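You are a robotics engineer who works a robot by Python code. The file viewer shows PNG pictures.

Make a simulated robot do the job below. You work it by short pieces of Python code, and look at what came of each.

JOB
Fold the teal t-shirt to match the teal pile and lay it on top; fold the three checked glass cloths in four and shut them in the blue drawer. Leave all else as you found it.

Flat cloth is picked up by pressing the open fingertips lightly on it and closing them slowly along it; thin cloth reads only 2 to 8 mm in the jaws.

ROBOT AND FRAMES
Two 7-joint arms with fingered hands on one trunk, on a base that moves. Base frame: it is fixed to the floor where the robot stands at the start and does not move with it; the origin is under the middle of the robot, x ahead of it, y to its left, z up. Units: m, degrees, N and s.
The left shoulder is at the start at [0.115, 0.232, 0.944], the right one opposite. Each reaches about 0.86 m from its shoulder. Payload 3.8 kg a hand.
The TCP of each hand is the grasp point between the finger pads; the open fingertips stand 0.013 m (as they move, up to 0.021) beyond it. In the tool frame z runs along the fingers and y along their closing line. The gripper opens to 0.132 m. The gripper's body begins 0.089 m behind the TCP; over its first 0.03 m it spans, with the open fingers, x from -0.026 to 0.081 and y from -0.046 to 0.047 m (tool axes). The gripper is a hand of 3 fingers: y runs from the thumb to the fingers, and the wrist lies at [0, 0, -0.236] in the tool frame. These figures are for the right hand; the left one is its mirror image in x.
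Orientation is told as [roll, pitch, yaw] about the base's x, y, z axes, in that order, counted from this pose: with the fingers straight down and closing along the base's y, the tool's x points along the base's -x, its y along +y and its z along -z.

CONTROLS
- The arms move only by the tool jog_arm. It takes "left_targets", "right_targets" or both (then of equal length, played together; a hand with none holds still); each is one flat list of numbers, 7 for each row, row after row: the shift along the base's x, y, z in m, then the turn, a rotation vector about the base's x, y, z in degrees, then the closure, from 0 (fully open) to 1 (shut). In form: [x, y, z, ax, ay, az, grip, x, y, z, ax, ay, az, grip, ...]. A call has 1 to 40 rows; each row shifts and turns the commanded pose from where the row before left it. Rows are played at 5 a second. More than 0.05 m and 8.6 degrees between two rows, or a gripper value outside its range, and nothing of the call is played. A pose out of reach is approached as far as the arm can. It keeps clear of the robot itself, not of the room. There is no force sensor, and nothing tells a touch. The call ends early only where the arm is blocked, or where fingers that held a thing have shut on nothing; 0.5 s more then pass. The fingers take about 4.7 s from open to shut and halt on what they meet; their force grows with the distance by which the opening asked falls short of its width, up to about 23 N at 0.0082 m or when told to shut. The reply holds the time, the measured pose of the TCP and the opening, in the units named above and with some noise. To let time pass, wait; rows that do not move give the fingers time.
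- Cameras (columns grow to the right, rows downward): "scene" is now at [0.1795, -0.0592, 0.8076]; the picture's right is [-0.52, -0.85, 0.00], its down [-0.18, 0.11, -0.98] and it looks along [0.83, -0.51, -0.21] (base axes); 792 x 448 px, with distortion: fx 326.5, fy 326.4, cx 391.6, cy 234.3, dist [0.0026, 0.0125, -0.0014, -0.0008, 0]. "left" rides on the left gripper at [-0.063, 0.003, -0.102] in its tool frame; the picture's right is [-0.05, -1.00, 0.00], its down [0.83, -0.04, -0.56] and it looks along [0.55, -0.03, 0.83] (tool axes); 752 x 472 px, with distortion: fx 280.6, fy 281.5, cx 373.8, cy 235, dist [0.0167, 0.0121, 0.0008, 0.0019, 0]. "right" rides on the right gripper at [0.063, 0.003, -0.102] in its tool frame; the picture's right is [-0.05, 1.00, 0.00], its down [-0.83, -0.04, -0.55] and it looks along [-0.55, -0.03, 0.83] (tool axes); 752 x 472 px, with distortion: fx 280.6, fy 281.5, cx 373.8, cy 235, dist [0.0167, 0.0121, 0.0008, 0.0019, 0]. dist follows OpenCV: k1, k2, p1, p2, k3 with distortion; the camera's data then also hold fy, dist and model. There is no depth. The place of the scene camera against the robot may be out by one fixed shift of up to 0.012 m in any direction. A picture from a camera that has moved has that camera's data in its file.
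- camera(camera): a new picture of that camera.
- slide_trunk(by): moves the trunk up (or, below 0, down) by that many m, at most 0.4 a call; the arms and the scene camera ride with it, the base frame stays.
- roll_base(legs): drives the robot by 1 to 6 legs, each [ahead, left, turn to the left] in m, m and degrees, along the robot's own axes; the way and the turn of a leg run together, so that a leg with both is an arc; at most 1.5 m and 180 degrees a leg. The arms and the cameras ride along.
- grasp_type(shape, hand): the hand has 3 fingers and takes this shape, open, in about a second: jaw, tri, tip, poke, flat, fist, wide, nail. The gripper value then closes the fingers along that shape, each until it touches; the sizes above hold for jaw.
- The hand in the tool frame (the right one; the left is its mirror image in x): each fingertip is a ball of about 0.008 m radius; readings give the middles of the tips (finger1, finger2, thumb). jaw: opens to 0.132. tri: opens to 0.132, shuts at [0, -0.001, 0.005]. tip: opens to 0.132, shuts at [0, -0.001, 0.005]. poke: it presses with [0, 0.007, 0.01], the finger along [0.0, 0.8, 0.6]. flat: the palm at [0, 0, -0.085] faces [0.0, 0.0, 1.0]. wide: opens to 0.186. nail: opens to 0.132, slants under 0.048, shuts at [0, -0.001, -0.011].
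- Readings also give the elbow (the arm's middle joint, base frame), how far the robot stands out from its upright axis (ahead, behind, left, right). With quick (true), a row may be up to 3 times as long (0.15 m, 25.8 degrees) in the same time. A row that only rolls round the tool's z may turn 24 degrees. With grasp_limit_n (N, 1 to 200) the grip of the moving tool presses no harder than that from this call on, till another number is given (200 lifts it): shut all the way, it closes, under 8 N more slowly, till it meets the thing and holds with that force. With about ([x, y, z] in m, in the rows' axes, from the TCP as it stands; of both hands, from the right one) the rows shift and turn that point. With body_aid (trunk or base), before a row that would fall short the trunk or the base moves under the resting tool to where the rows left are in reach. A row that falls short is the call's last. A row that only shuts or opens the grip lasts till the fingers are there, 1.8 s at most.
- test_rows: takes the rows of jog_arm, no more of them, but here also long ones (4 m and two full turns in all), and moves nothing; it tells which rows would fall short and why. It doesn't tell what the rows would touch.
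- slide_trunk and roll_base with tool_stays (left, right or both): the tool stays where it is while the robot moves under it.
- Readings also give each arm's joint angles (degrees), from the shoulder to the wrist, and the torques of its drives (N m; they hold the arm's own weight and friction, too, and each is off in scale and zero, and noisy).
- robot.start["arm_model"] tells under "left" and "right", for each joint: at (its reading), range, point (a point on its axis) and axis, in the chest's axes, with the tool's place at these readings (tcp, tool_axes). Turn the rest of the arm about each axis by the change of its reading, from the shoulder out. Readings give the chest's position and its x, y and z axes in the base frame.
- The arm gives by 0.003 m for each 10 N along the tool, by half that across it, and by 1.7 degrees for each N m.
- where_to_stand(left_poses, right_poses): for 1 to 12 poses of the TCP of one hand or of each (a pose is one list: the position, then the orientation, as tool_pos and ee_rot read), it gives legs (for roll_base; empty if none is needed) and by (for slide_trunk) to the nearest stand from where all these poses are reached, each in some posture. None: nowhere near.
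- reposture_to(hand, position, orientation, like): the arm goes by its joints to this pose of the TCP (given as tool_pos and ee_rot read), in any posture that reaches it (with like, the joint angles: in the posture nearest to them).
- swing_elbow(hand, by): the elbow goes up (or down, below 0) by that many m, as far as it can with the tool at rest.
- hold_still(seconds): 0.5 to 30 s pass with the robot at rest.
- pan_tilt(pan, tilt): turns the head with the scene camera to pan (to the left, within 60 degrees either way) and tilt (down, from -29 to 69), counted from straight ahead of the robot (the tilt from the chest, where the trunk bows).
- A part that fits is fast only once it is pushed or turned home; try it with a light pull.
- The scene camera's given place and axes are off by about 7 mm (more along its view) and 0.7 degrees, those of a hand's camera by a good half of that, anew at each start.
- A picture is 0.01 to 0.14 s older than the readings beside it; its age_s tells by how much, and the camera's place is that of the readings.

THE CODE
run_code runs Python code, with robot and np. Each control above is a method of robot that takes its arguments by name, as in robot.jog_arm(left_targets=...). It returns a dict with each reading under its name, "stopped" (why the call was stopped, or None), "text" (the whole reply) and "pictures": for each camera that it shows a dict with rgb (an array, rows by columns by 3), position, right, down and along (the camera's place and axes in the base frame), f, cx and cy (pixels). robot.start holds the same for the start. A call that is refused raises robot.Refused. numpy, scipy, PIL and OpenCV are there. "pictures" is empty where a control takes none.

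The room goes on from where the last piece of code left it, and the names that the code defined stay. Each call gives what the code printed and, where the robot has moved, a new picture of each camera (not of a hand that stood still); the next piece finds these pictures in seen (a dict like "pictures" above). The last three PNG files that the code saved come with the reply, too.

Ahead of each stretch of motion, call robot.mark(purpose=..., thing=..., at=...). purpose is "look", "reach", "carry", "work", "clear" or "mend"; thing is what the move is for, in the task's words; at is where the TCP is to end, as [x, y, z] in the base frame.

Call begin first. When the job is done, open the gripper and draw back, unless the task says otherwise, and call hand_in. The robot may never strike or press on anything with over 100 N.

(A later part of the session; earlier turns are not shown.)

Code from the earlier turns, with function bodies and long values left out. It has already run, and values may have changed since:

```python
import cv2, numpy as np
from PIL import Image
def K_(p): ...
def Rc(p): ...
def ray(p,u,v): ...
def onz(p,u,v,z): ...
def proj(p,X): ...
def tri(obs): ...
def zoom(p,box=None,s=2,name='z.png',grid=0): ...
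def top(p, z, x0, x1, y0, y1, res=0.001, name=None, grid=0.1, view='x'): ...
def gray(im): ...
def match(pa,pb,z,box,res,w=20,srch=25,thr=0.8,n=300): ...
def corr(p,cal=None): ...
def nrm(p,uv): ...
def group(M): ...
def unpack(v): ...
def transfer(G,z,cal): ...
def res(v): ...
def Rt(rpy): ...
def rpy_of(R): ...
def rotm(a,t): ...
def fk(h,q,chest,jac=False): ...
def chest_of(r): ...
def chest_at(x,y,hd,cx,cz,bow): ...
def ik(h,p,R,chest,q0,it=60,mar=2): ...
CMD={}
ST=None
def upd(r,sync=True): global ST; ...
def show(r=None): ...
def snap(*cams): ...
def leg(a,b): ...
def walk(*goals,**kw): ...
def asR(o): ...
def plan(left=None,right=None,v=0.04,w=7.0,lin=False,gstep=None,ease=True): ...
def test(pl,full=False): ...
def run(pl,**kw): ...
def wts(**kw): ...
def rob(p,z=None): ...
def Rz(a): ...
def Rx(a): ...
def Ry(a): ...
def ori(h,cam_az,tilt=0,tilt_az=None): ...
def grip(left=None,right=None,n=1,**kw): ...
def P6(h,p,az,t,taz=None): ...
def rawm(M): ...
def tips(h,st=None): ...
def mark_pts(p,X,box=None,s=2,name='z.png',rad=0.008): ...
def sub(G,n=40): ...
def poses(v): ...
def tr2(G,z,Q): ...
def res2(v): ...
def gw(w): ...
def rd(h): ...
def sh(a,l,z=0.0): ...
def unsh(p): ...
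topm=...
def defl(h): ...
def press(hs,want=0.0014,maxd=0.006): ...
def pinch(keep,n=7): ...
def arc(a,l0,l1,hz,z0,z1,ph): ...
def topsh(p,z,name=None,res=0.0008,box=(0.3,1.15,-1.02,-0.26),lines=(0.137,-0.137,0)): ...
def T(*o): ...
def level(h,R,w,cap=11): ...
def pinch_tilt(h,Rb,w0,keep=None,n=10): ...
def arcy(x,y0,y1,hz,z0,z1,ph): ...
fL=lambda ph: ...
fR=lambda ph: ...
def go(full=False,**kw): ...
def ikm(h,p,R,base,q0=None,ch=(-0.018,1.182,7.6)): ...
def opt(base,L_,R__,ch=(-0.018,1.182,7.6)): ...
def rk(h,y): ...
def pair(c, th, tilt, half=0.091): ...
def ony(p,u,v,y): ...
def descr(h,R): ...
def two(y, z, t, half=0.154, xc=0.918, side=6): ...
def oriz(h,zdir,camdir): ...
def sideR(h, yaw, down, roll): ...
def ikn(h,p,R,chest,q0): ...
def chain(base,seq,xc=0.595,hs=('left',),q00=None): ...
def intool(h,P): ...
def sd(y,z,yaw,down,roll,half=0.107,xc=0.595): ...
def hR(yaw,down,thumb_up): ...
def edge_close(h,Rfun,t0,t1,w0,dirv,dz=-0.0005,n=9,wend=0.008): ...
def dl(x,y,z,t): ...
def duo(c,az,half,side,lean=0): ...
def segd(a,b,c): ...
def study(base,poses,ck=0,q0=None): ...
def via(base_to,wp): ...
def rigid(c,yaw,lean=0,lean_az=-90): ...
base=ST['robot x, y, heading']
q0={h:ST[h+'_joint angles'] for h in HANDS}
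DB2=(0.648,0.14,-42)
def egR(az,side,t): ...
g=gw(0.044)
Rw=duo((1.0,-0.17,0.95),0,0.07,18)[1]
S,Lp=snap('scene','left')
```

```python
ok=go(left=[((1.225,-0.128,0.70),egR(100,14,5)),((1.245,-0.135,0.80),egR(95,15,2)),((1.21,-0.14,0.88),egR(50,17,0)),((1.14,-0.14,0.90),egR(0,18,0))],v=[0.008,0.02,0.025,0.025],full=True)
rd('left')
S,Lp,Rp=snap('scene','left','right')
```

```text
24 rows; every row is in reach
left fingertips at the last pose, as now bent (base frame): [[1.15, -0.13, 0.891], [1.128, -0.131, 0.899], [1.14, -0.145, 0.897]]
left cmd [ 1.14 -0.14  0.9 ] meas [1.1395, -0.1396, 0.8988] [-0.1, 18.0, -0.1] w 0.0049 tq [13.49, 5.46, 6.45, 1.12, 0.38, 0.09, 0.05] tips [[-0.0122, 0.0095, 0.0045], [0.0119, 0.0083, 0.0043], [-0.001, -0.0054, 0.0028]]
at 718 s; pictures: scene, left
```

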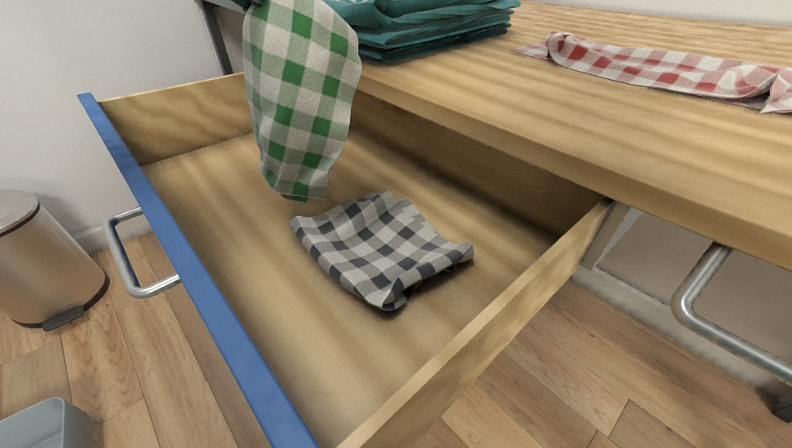

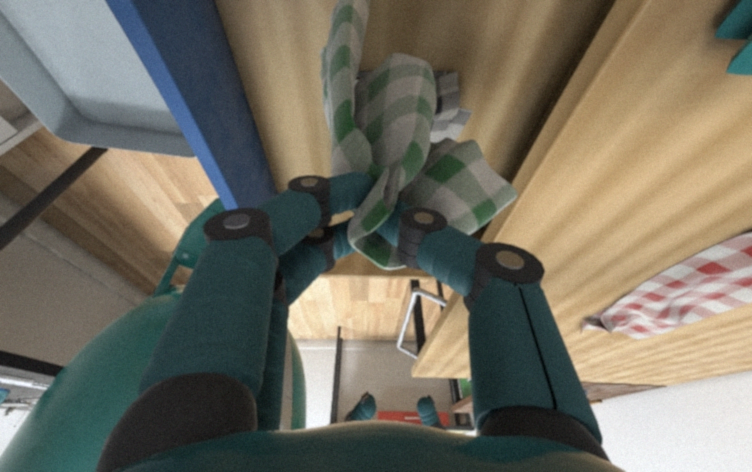

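```python
upd(robot.pan_tilt(pan=5,tilt=20),sync=False)
S,Lp,Rp=snap('scene','left','right')
zoom(S,(250,60,470,340),3.5,'s0.png',20);zoom(Lp,(290,0,550,290),3.5,'l0.png',20);zoom(Rp,(280,200,520,460),3.5,'r0.png',20)
```

```text
at 721 s; pictures: scene, s0.png, l0.png, r0.png
```

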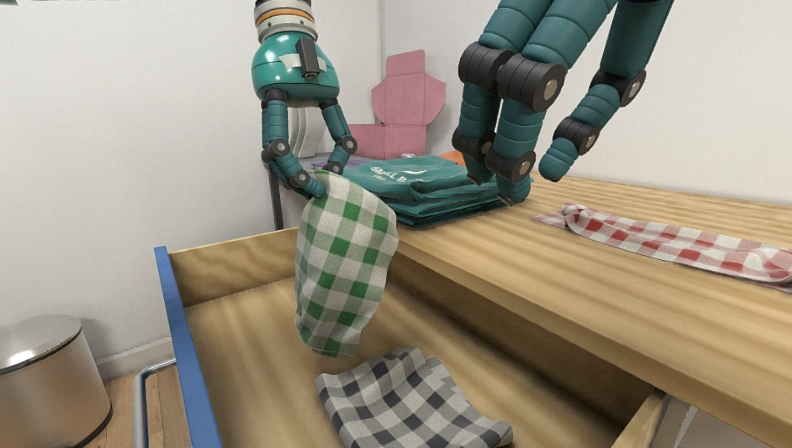

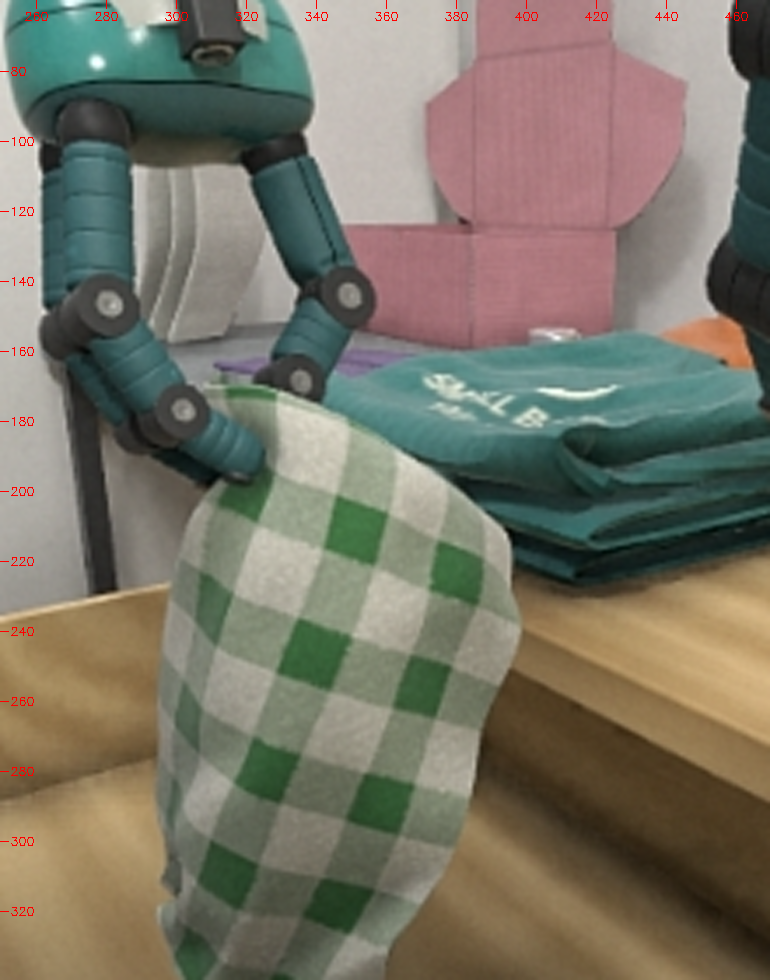

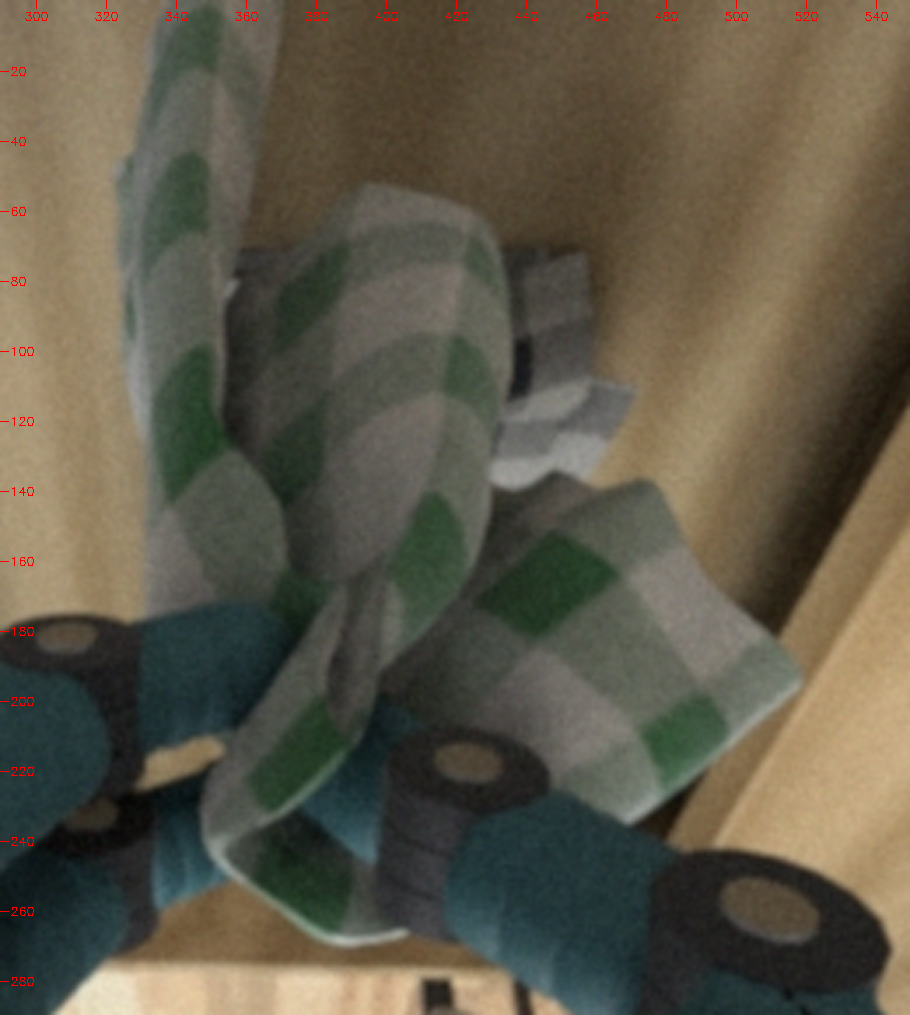

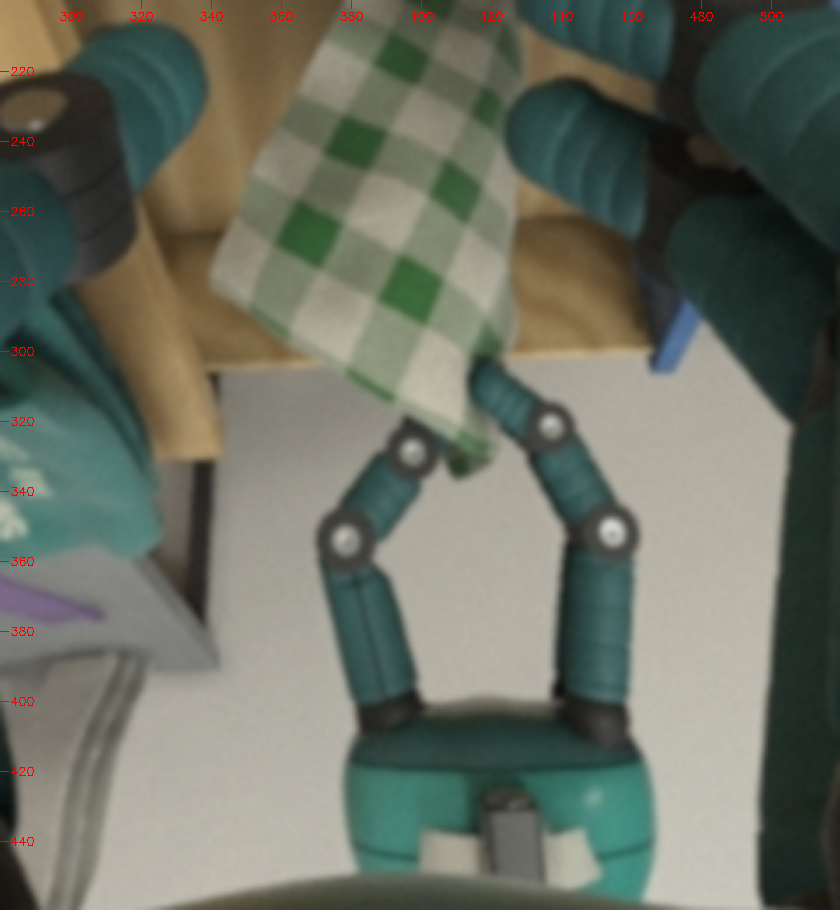

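```python
e1=T((S,397,238),(Rp,340,279));e2=T((S,396,213),(Rp,352,293))
e3=T((Lp,518,195),(Rp,340,279));e4=T((Lp,518,195),(S,397,238));e5=T((Lp,518,195),(S,396,213));e6=T((Lp,475,138),(S,397,238))
g13=T((S,380,222),(Rp,367,266));g11=T((S,351,211),(Rp,397,282));h13=T((S,370,255),(Rp,380,240));h11=T((S,339,246),(Rp,410,254))
print(tips('left'))
```

```text
[ 1.1186 -0.2282  0.8406] sh [0.7538 0.2348] [[-4.5, -11.2], [-1.4, -12.0]]
[ 1.0934 -0.2088  0.8787] sh [0.7287 0.2544] [[-3.6, -8.5], [-1.7, -9.4]]
[ 1.1197 -0.2275  0.859 ] sh [0.7549 0.2355] [[-4.1, -1.1], [-1.6, 1.1]]
[ 1.1061 -0.2348  0.8359] sh [0.7413 0.2283] [[-12.2, -9.7], [5.6, -6.0]]
[ 1.1173 -0.232   0.858 ] sh [0.7525 0.2311] [[0.9, 0.9], [-0.4, 0.4]]
[ 1.1207 -0.2231  0.8174] sh [0.756 0.24 ] [[15.3, 12.7], [-8.8, 6.1]]
[ 1.0885 -0.189   0.8614] sh [0.7239 0.2742] [[0.7, 1.2], [0.5, 1.4]]
[ 1.095  -0.156   0.8791] sh [0.7306 0.3072] [[0.3, 0.6], [0.2, 0.7]]
[ 1.0856 -0.173   0.8268] sh [0.7212 0.2903] [[0.6, 0.9], [0.3, 1.0]]
[ 1.0917 -0.1381  0.8445] sh [0.7274 0.3251] [[0.4, 0.7], [0.3, 0.7]]
[[ 1.1498 -0.1302  0.8906]
 [ 1.1269 -0.1314  0.8983]
 [ 1.1397 -0.1451  0.8957]]
at 721 s; pictures: none, as the robot has not moved
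```

```python
Rr_=ori('right',-82,40,98);tg=np.array([1.095,-0.192,0.867]);dn=np.array([-0.06,0.45,-0.89]);g=gw(0.042)
ok=go(right=[((1.0,-0.23,0.955),ori('right',-130,28,50),g),(tg-dn*0.062,Rr_,g),(tg,Rr_,g)],v=[0.035,0.03,0.011],full=True)
S,Lp,Rp=snap('scene','left','right')
zoom(S,(250,60,500,340),3.5,'s0.png',20);print(tips('right'))
```

```text
21 rows; right hand would fall short: row 15 (row 15: the arm is stretched; short by 0.008 m and 6.0 degrees; the last pose is in reach with the trunk moved by -0.05 m; with body_aid the robot looks for a place from which the rows are in reach)
right fingertips at the last pose, as now bent (base frame): [[1.069, -0.201, 0.853], [1.066, -0.183, 0.868], [1.124, -0.185, 0.862]]
NOT RUN: right hand would fall short: row 15 (row 15: the arm is stretched; short by 0.008 m and 6.0 degrees; the last pose is in reach with the trunk moved by -0.05 m; with body_aid the robot looks for a place from which the rows are in reach)
right fingertips at the last pose, as now bent (base frame): [[1.069, -0.201, 0.853], [1.066, -0.183, 0.868], [1.124, -0.185, 0.862]]
[[ 0.9007 -0.1419  0.9385]
 [ 0.9231 -0.1418  0.9462]
 [ 0.9113 -0.1987  0.944 ]]
at 721 s; pictures: scene, s0.png
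```

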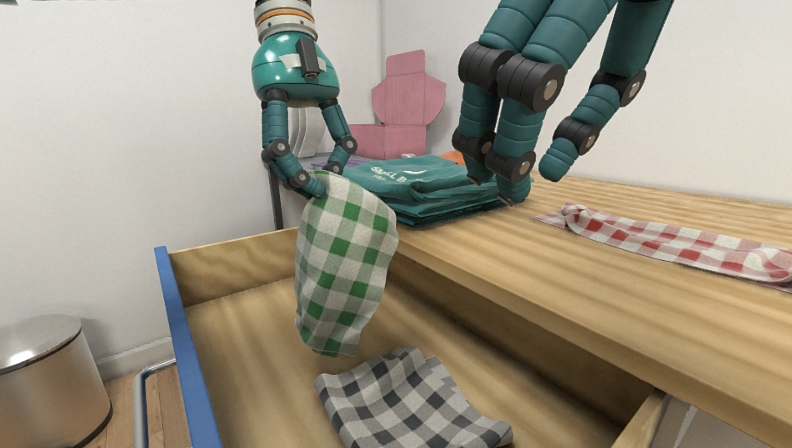

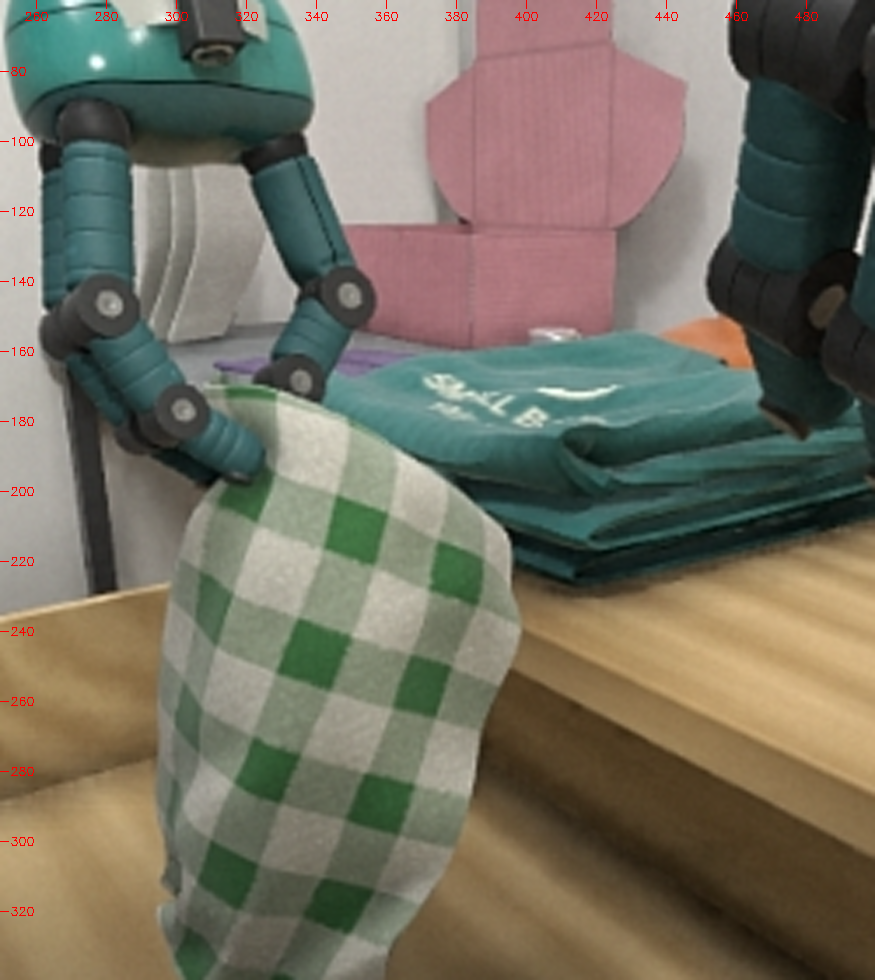

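```python
sh=np.array([-0.04,0.02,0.0]);tg2=tg+sh
ok=go(left=[(CMD['left'][0]+sh,),(),()],right=[((0.97,-0.215,0.955),ori('right',-130,28,50),g),(tg2-dn*0.062,Rr_,g),(tg2,Rr_,g)],v=[0.035,0.03,0.011],full=True)
S,Lp,Rp=snap('scene','left','right')
zoom(S,(230,60,480,340),3.5,'s0.png',20);print(tips('right'))
```

```text
21 rows; every row is in reach
left fingertips at the last pose, as now bent (base frame): [[1.11, -0.11, 0.891], [1.087, -0.111, 0.898], [1.099, -0.125, 0.896]]
right fingertips at the last pose, as now bent (base frame): [[1.029, -0.181, 0.853], [1.026, -0.163, 0.868], [1.084, -0.165, 0.862]]
[[ 1.0266 -0.181   0.8522]
 [ 1.024  -0.1628  0.8679]
 [ 1.0843 -0.1648  0.8624]]
at 726 s; pictures: scene, right, left, s0.png
```

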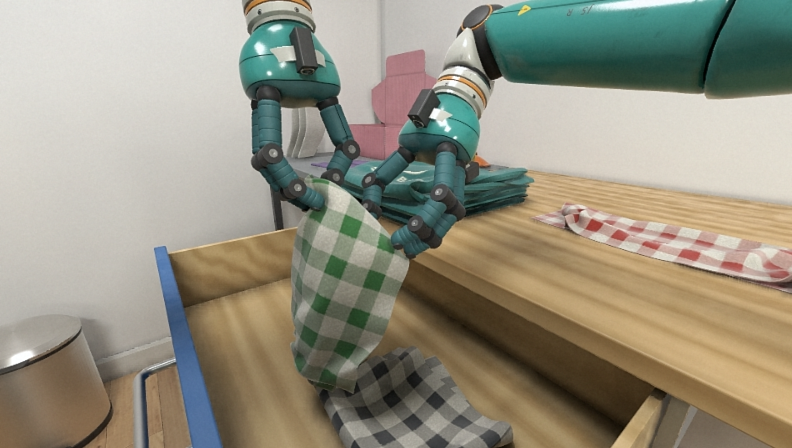

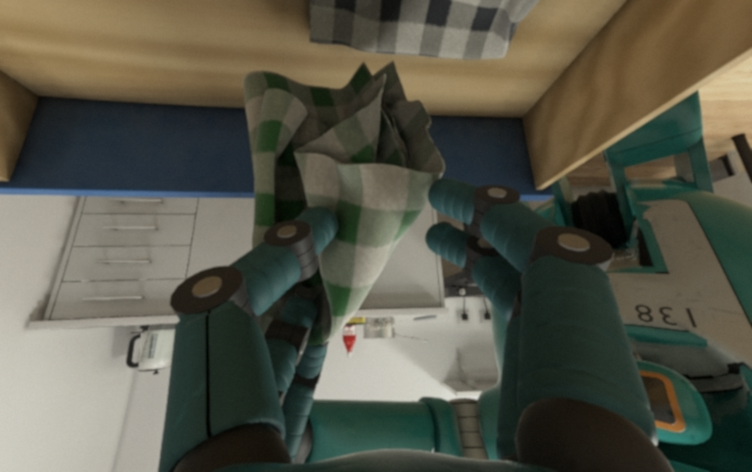

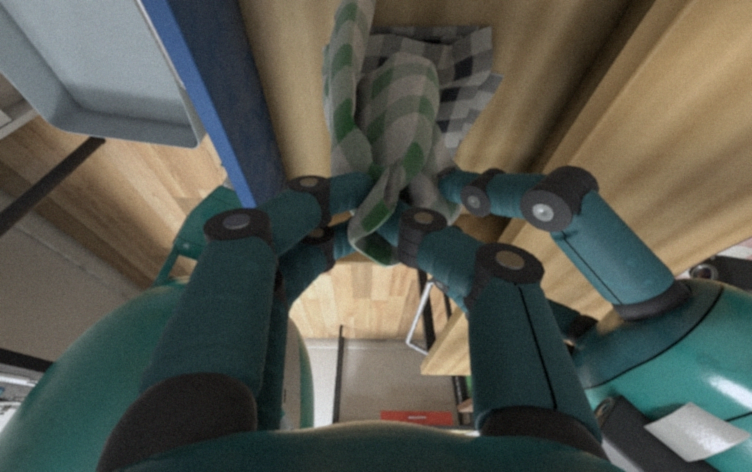

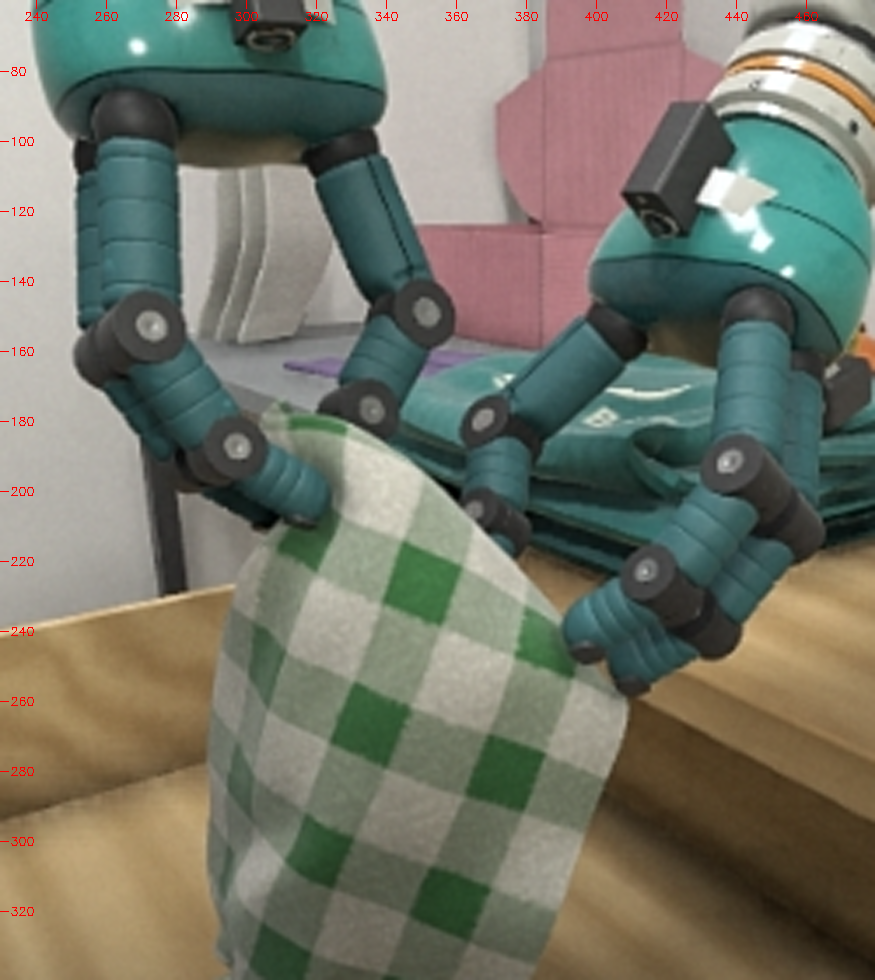

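```python
g=gw(0.072);yv=Rr_[:,1]
ok=go(right=[(tg2-dn*0.018,Rr_,gw(0.05)),(tg2-dn*0.03-yv*0.013,Rr_,g)],v=0.01,gstep=0.06)
S,Lp,Rp=snap('scene','left','right')
zoom(S,(230,60,480,340),3.5,'s0.png',20);zoom(Rp,(220,40,520,360),3,'r0.png',20);print(tips('right'))
```

```text
[[ 1.0289 -0.1948  0.8792]
 [ 1.0252 -0.1766  0.8947]
 [ 1.1143 -0.1753  0.8885]]
at 729 s; pictures: scene, right, s0.png, r0.png
```

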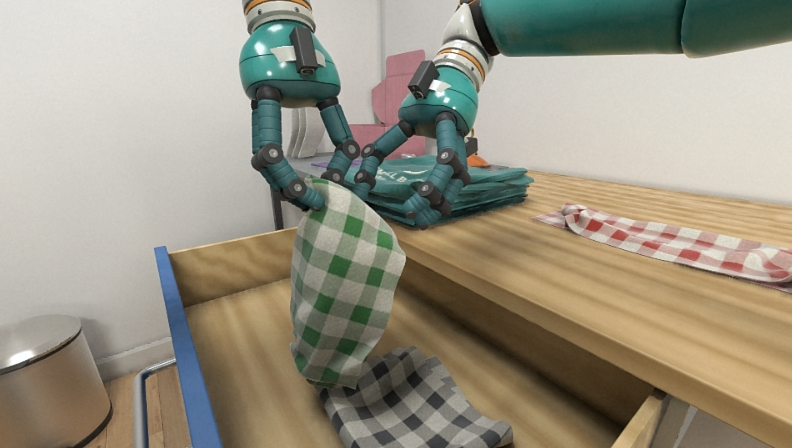

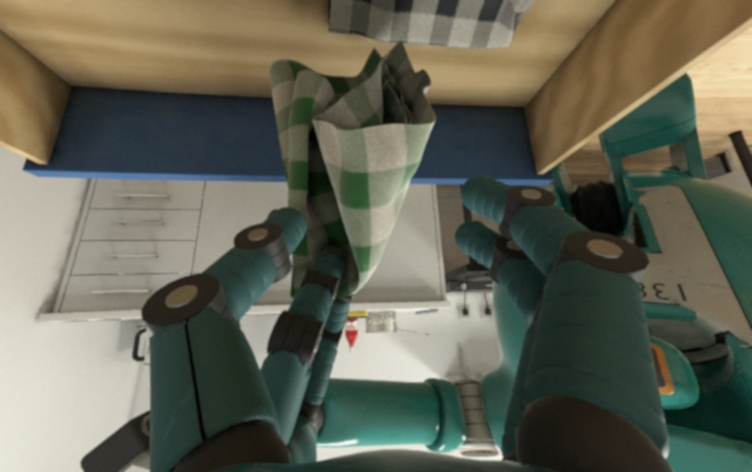

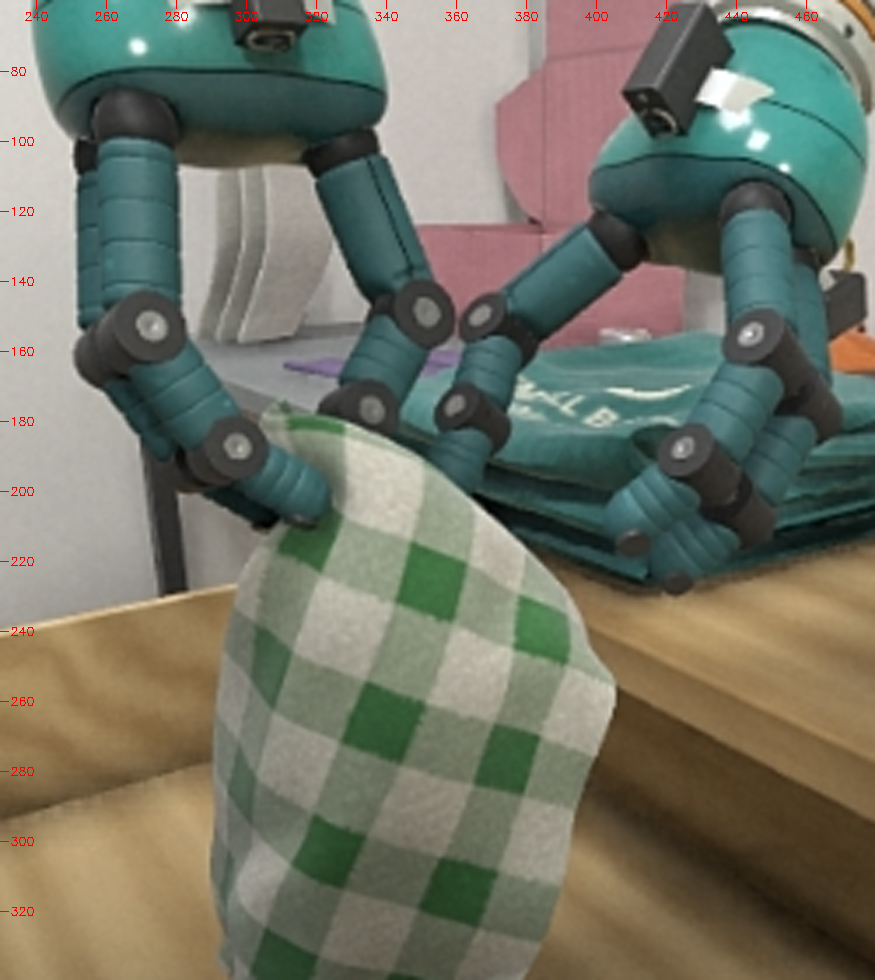

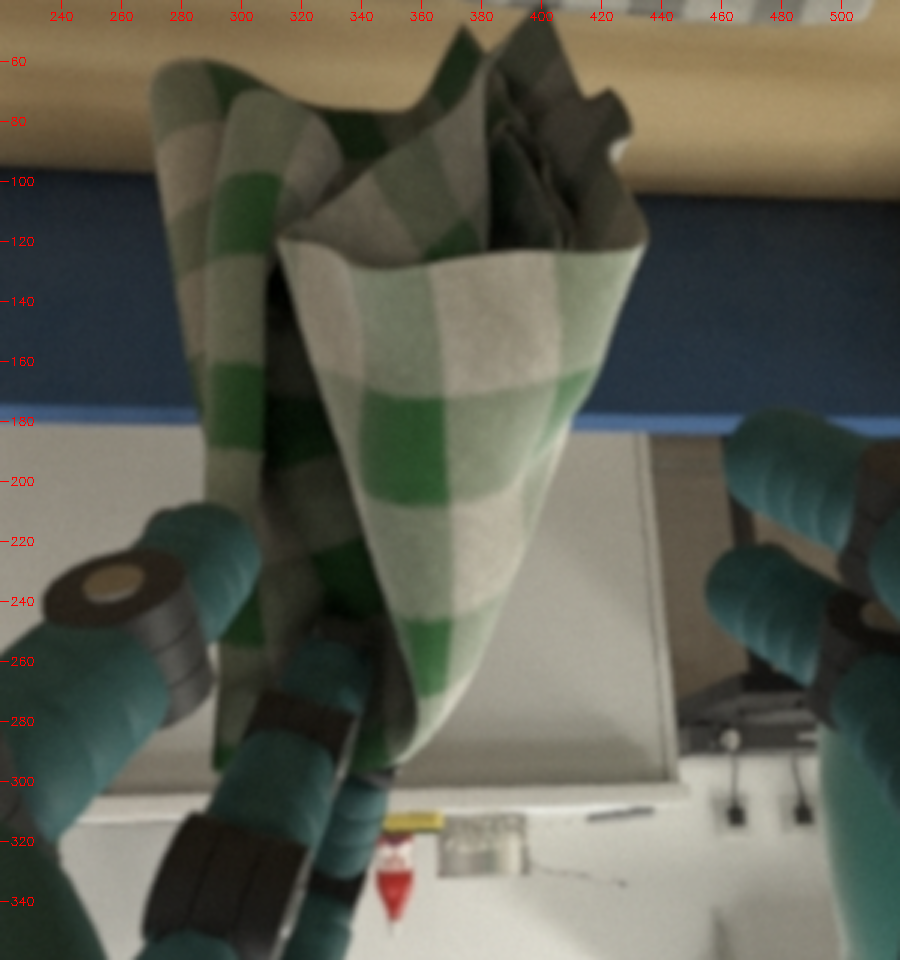

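```python
zoom(Lp,(330,60,560,290),4,'l0.png',20)
B=T((S,405,257),(Rp,435,120))
G=T((S,384,238),(Rp,408,180))
def closest(p,u,v,P):
    o=np.array(p['position']);d=onz(p,u,v,0.5)-o;d/=np.linalg.norm(d);return o+d*((np.array(P)-o)@d)
A=closest(Rp,313,120,[1.078,-0.209,0.858]);print('A',A)
for nm,P in(('A',A),('B',B),('G',G),('leftTCP',ST['left_tool_pos'])): print(nm,intool('right',P))
```

```text
[ 1.0412 -0.1866  0.8381] sh [0.6767 0.2769] [[0.3, 0.2], [-0.7, 0.5]]
[ 1.0517 -0.1668  0.8608] sh [0.6872 0.2966] [[-0.3, -0.3], [0.5, -0.6]]
A [ 1.0986 -0.2107  0.8591]
A [ 0.0446 -0.0245  0.0052]
B [0.0336 0.029  0.0416]
G [0.0051 0.0158 0.0358]
leftTCP [-0.0494 -0.0384  0.0333]
at 729 s; pictures: l0.png
```

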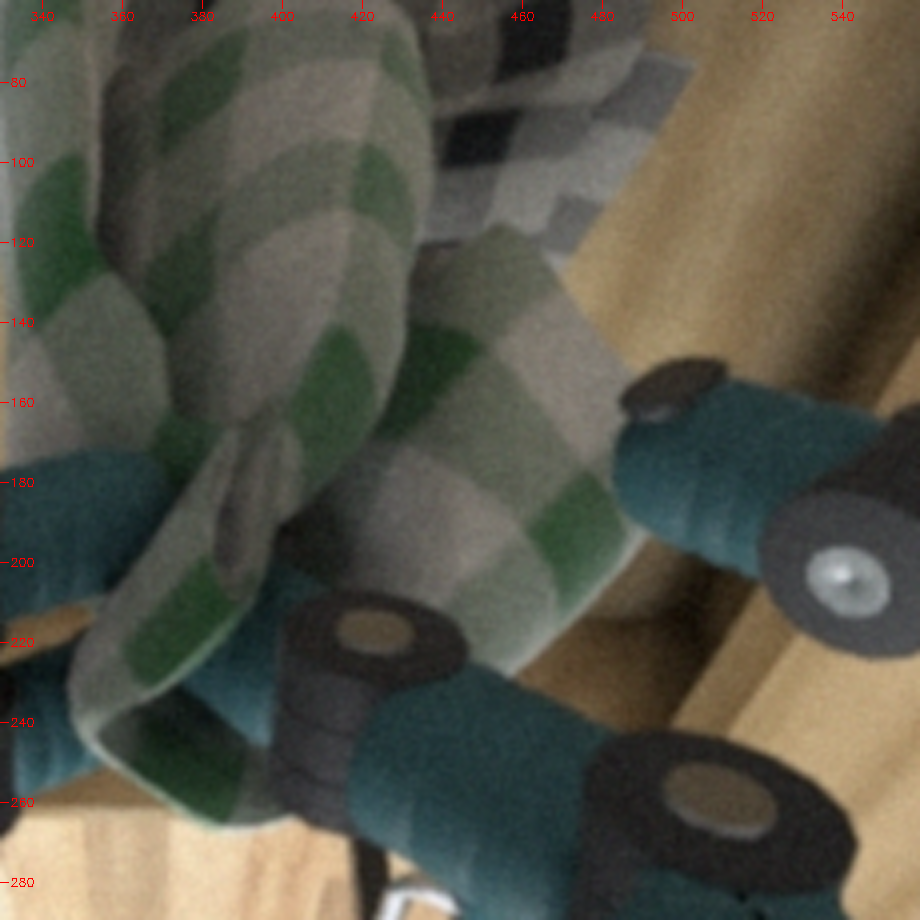

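```python
pt=np.array(ST['right_tool_pos'])+Rr_@np.array([0.004,-0.006,0.027])
ok=go(right=[(pt,Rr_,gw(0.066))],v=0.009,full=True)
Rp0=snap('right')
grip(right=gw(0.03),n=4)
Rp1=snap('right')
grip(right=1.0,n=3);grip(right=1.0,n=2);rd('right')
S,Lp,Rp=snap('scene','left','right')
Image.fromarray(np.hstack([x['rgb'][40:360,220:540] for x in(Rp0,Rp1,Rp)])).resize((1920,640)).save('r0.png')
zoom(S,(230,60,480,400),3,'s0.png',20)
print(np.linalg.norm(CMD['left'][0]-CMD['right'][0]))
```

```text
5 rows; every row is in reach
right fingertips at the last pose, as now bent (base frame): [[1.032, -0.179, 0.854], [1.03, -0.161, 0.87], [1.118, -0.159, 0.864]]
right cmd [ 1.0739 -0.1685  0.8683] meas [1.0737, -0.1686, 0.8668] [-0.3, -39.9, 98.1] w 0.0104 tq [22.01, 3.87, 3.74, 3.5, 0.33, 0.08, 0.09] tips [[0.0115, 0.0105, 0.0029], [-0.0119, 0.0102, 0.0038], [0.0, -0.0083, 0.0011]]
0.06355460056064714
at 735 s; pictures: scene, right, r0.png, s0.png
```

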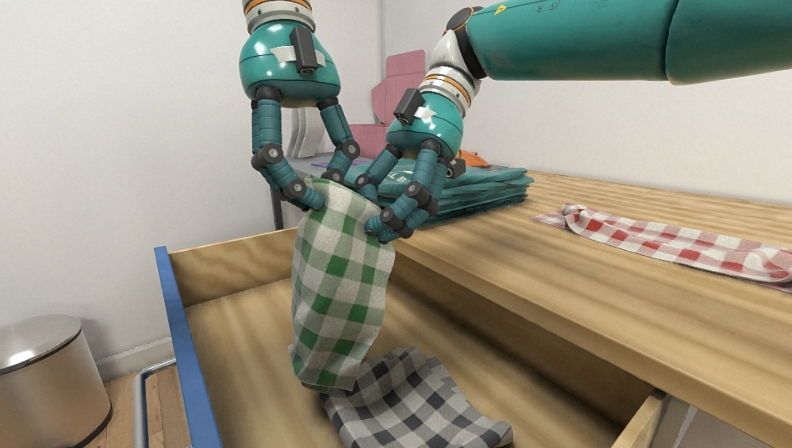

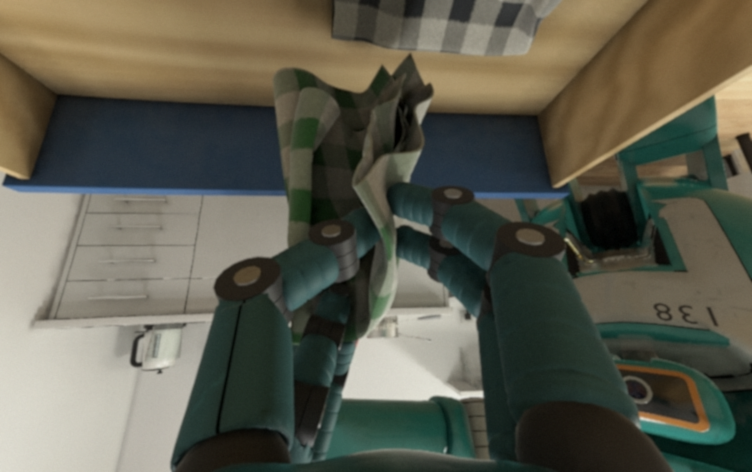

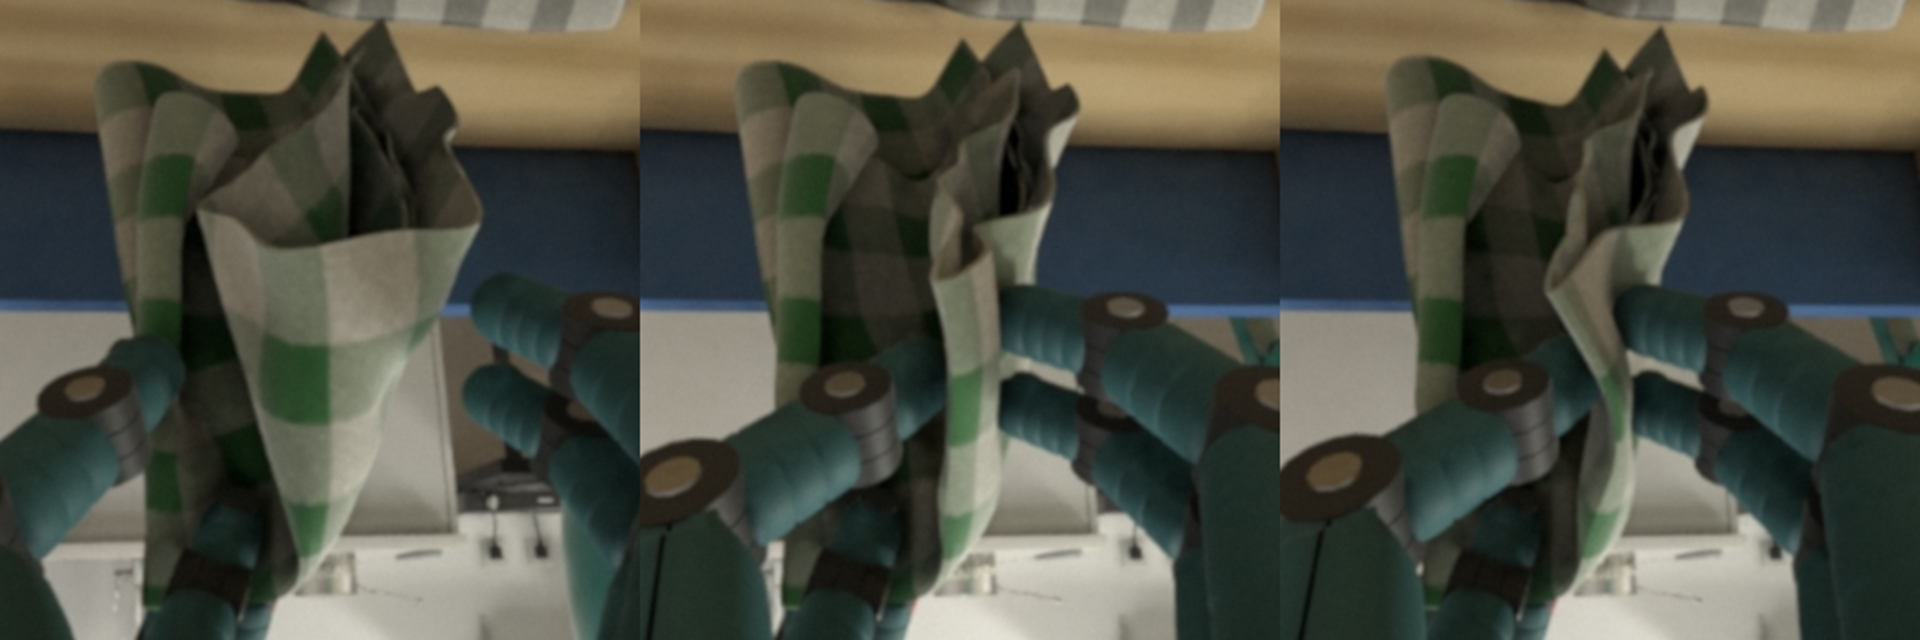

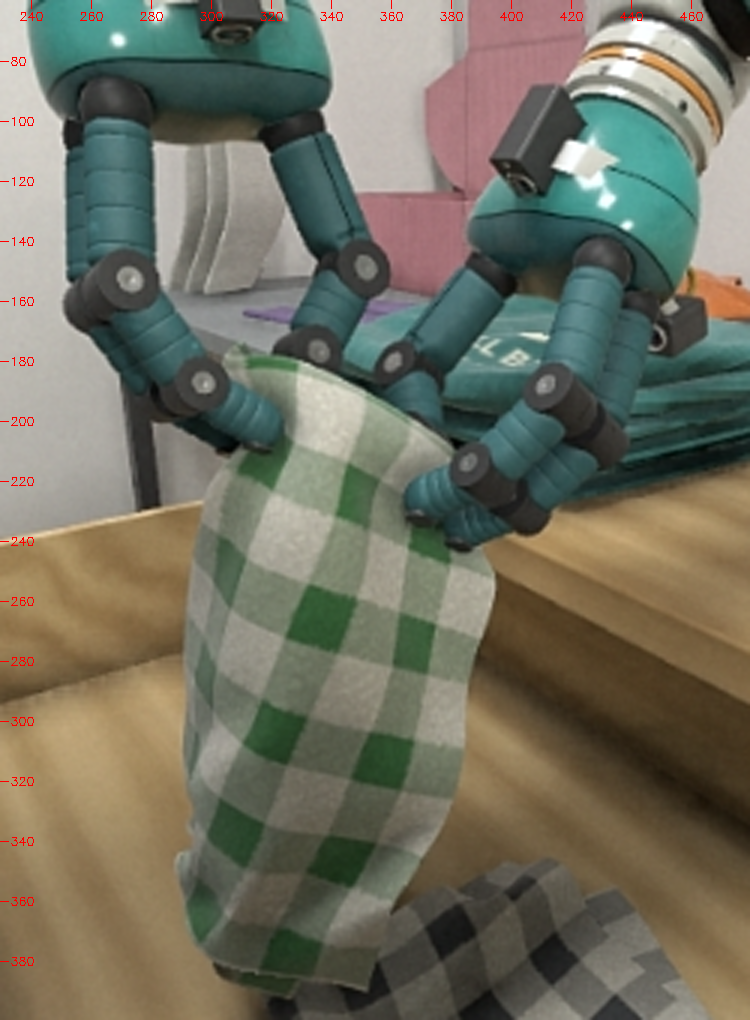

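```python
a=CMD['left'][0].copy();Lw,Rw=duo((1.14,-0.15,0.90),0,0.039,18)
a1=a+(Lw[0]-a)*0.5
ok=go(left=[(a1,),Lw],right=[(a1+[-0.05,-0.048,-0.015],ori('right',-130,28,50)),Rw],v=0.02,w=6,full=True)
rd('left');rd('right')
S,Lp,Rp=snap('scene','left','right')
zoom(S,(200,60,480,400),3,'s0.png',20)
```

```text
18 rows; every row is in reach
left fingertips at the last pose, as now bent (base frame): [[1.189, -0.14, 0.891], [1.166, -0.141, 0.898], [1.178, -0.155, 0.896]]
right fingertips at the last pose, as now bent (base frame): [[1.091, -0.14, 0.892], [1.114, -0.14, 0.898], [1.102, -0.158, 0.898]]
left cmd [ 1.179 -0.15   0.9  ] meas [1.179, -0.1499, 0.8978] [-0.1, 18.0, 0.0] w 0.0051 tq [13.34, 6.48, 6.34, 1.05, 0.34, 0.1, -0.02] tips [[-0.0122, 0.0095, 0.0045], [0.0119, 0.0083, 0.0043], [-0.001, -0.0054, 0.0028]]
right cmd [ 1.101 -0.15   0.9  ] meas [1.1011, -0.1501, 0.8983] [-0.2, -17.8, 0.0] w 0.0081 tq [19.55, 3.33, 5.76, 2.2, -0.23, -0.3, 0.08] tips [[0.0113, 0.0093, 0.0037], [-0.0119, 0.0102, 0.0038], [0.0005, -0.0064, 0.0027]]
at 740 s; pictures: scene, right, left, s0.png
```

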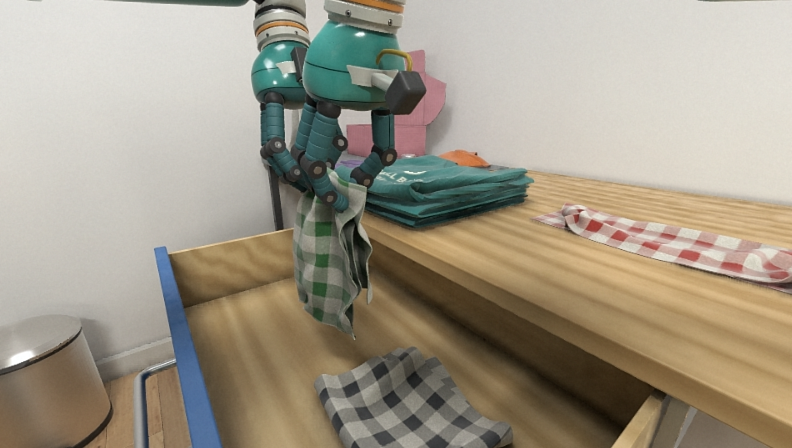

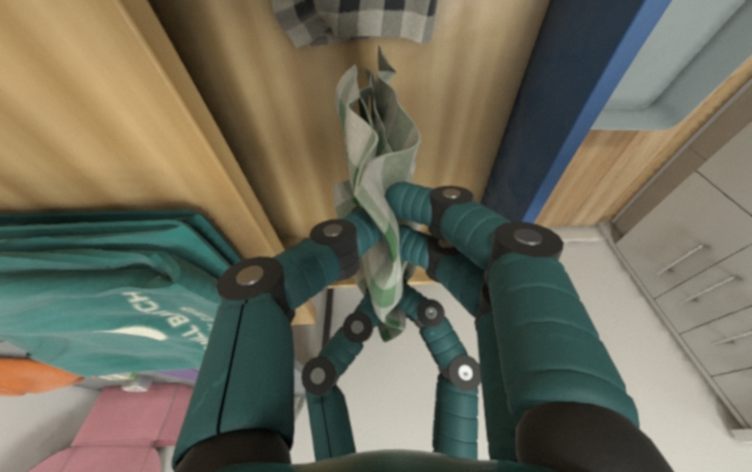

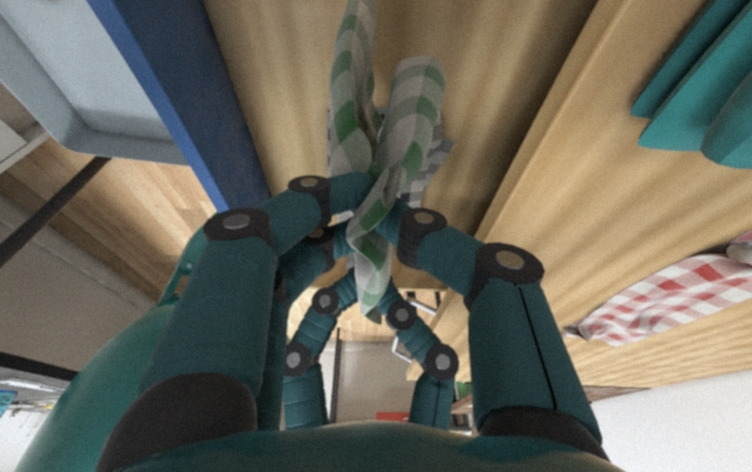

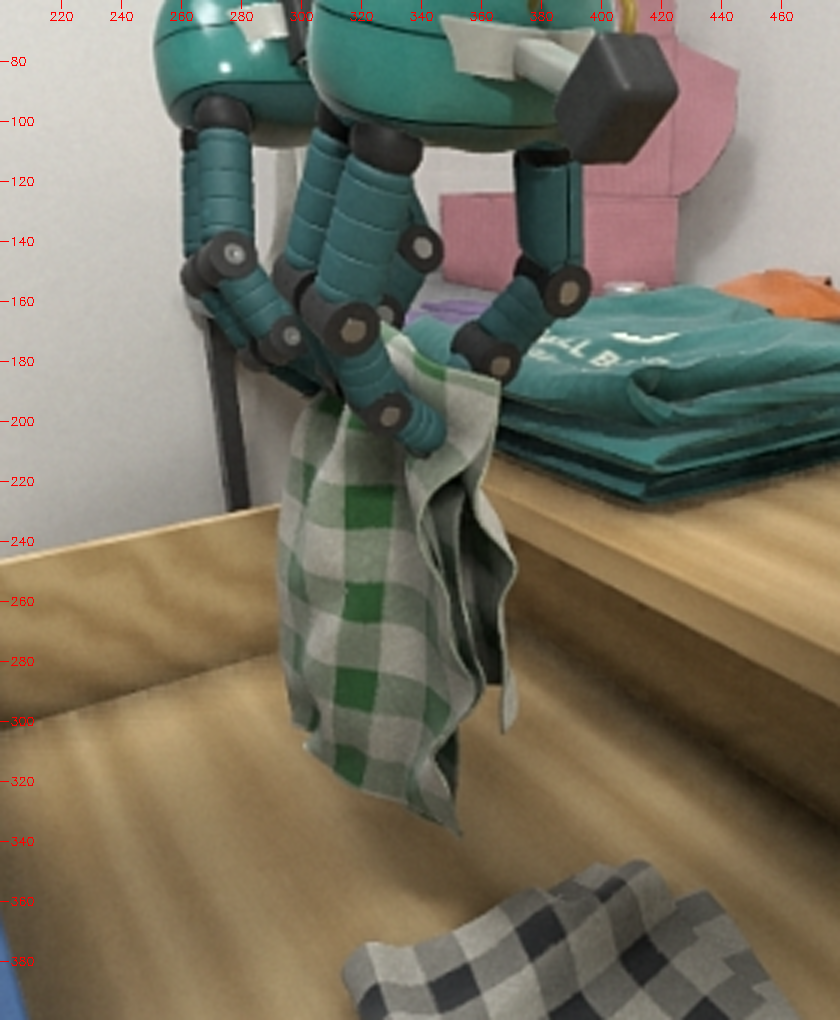

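```python
T((S,367,303),(Rp,355,66));T((S,353,337),(Rp,380,47))
xc=1.197
def du(y,z,t,side=16,half=0.041): return duo((xc,y,z),0,half,side,t)
W=[du(-0.225,0.875,20),du(-0.246,0.838,30),du(-0.232,0.815,32),du(-0.19,0.785,32),du(-0.143,0.738,30),du(-0.115,0.702,26),du(-0.102,0.688,23)]
ok=go(left=[w[0] for w in W],right=[w[1] for w in W],v=[0.025,0.018,0.01,0.012,0.013,0.012,0.008],full=True)
rd('left');rd('right')
S,Lp,Rp=snap('scene','left','right')
```

```text
[ 1.0822 -0.164   0.7718] sh [0.7177 0.2993] [[-0.5, -0.1], [-0.6, -0.5]]
[ 1.0858 -0.1458  0.7303] sh [0.7215 0.3174] [[-0.5, -0.1], [-0.5, -0.5]]
26 rows; every row is in reach
left fingertips at the last pose, as now bent (base frame): [[1.249, -0.096, 0.676], [1.226, -0.094, 0.682], [1.238, -0.108, 0.686]]
right fingertips at the last pose, as now bent (base frame): [[1.146, -0.096, 0.676], [1.169, -0.093, 0.682], [1.157, -0.109, 0.687]]
left cmd [ 1.238 -0.102  0.688] meas [1.2383, -0.1017, 0.686] [-23.9, 14.7, -6.5] w 0.0036 tq [10.66, 9.04, 6.06, 2.11, 0.4, -0.17, 0.11] tips [[-0.012, 0.0082, 0.0039], [0.0119, 0.0083, 0.0043], [-0.001, -0.0054, 0.0028]]
right cmd [ 1.156 -0.102  0.688] meas [1.1567, -0.1012, 0.6859] [-23.8, -14.6, 6.5] w 0.0079 tq [17.51, 1.02, 3.51, 2.09, -0.35, -0.05, 0.08] tips [[0.0113, 0.0093, 0.0037], [-0.013, 0.0089, 0.0044], [0.0005, -0.0064, 0.0027]]
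at 749 s; pictures: scene, right, left
```

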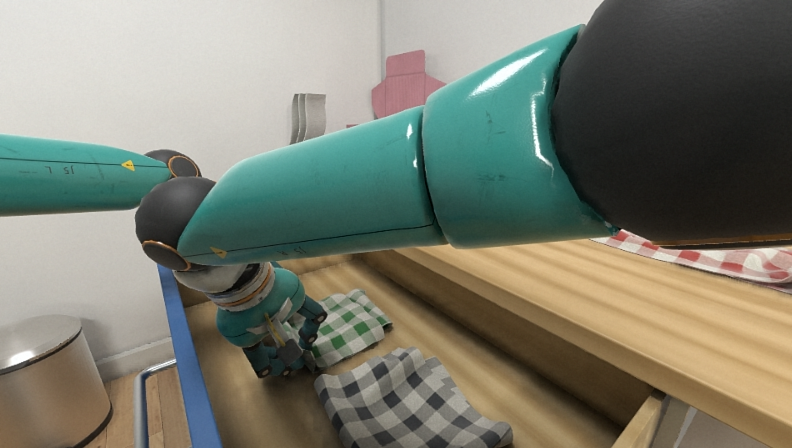

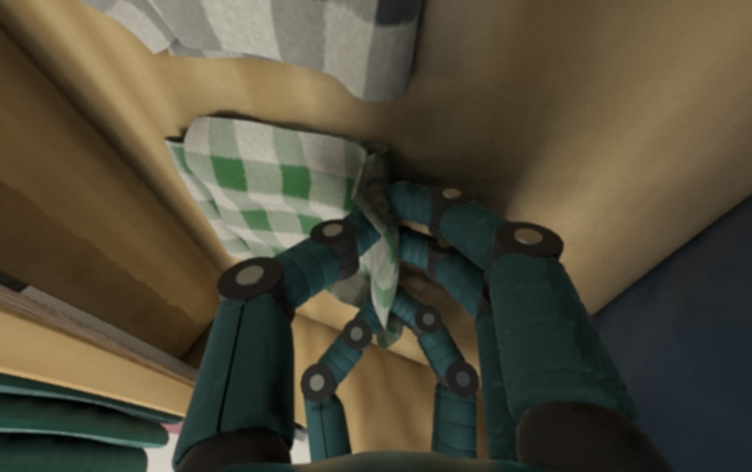

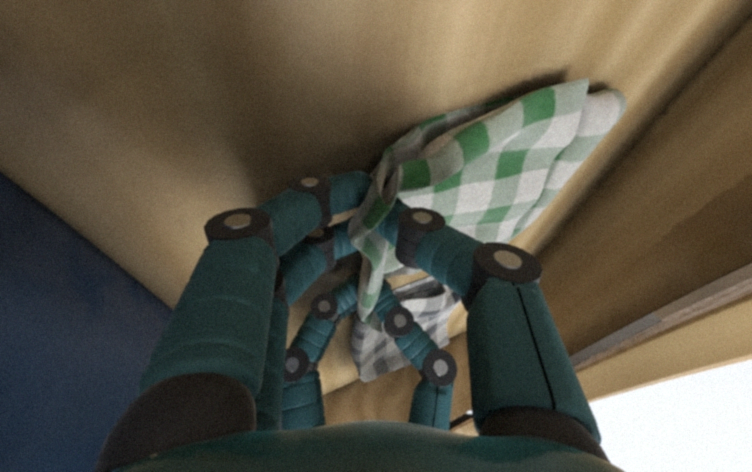

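```python
robot.mark(purpose='clear',thing='green checked glass cloth',at=[1.24,-0.15,0.84])
g=gw(0.028)
W=[du(-0.107,0.692,22),du(-0.083,0.697,11),du(-0.085,0.75,6),du(-0.15,0.85,0,half=0.05)]
Rw=duo((1.02,-0.26,0.95),0,0.07,18)[1]
ok=go(left=[w[0]+(g,) for w in W[:3]]+[((1.215,-0.165,0.80),ori('left',0,3,180),gw(0.05))],right=[w[1]+(g,) for w in W[:3]]+[((1.02,-0.17,0.90),Rw[1],g)],v=[0.005,0.009,0.02,0.035],gstep=0.05,full=True)
S,Lp,Rp=snap('scene','left','right')
a=top(Lp,0.672,1.05,1.40,-0.33,-0.03,0.0005,None,0.05,'y');b=top(Rp,0.672,1.05,1.40,-0.33,-0.03,0.0005,None,0.05,'y')
Image.fromarray(np.hstack([a,b])).save('t.png')
zoom(S,(220,260,530,448),4,'s0.png')
```

```text
17 rows; every row is in reach
left fingertips at the last pose, as now bent (base frame): [[1.227, -0.156, 0.793], [1.203, -0.156, 0.794], [1.215, -0.17, 0.796]]
right fingertips at the last pose, as now bent (base frame): [[1.01, -0.161, 0.891], [1.033, -0.161, 0.898], [1.021, -0.177, 0.896]]
at 753 s; pictures: scene, right, left, t.png, s0.png
```

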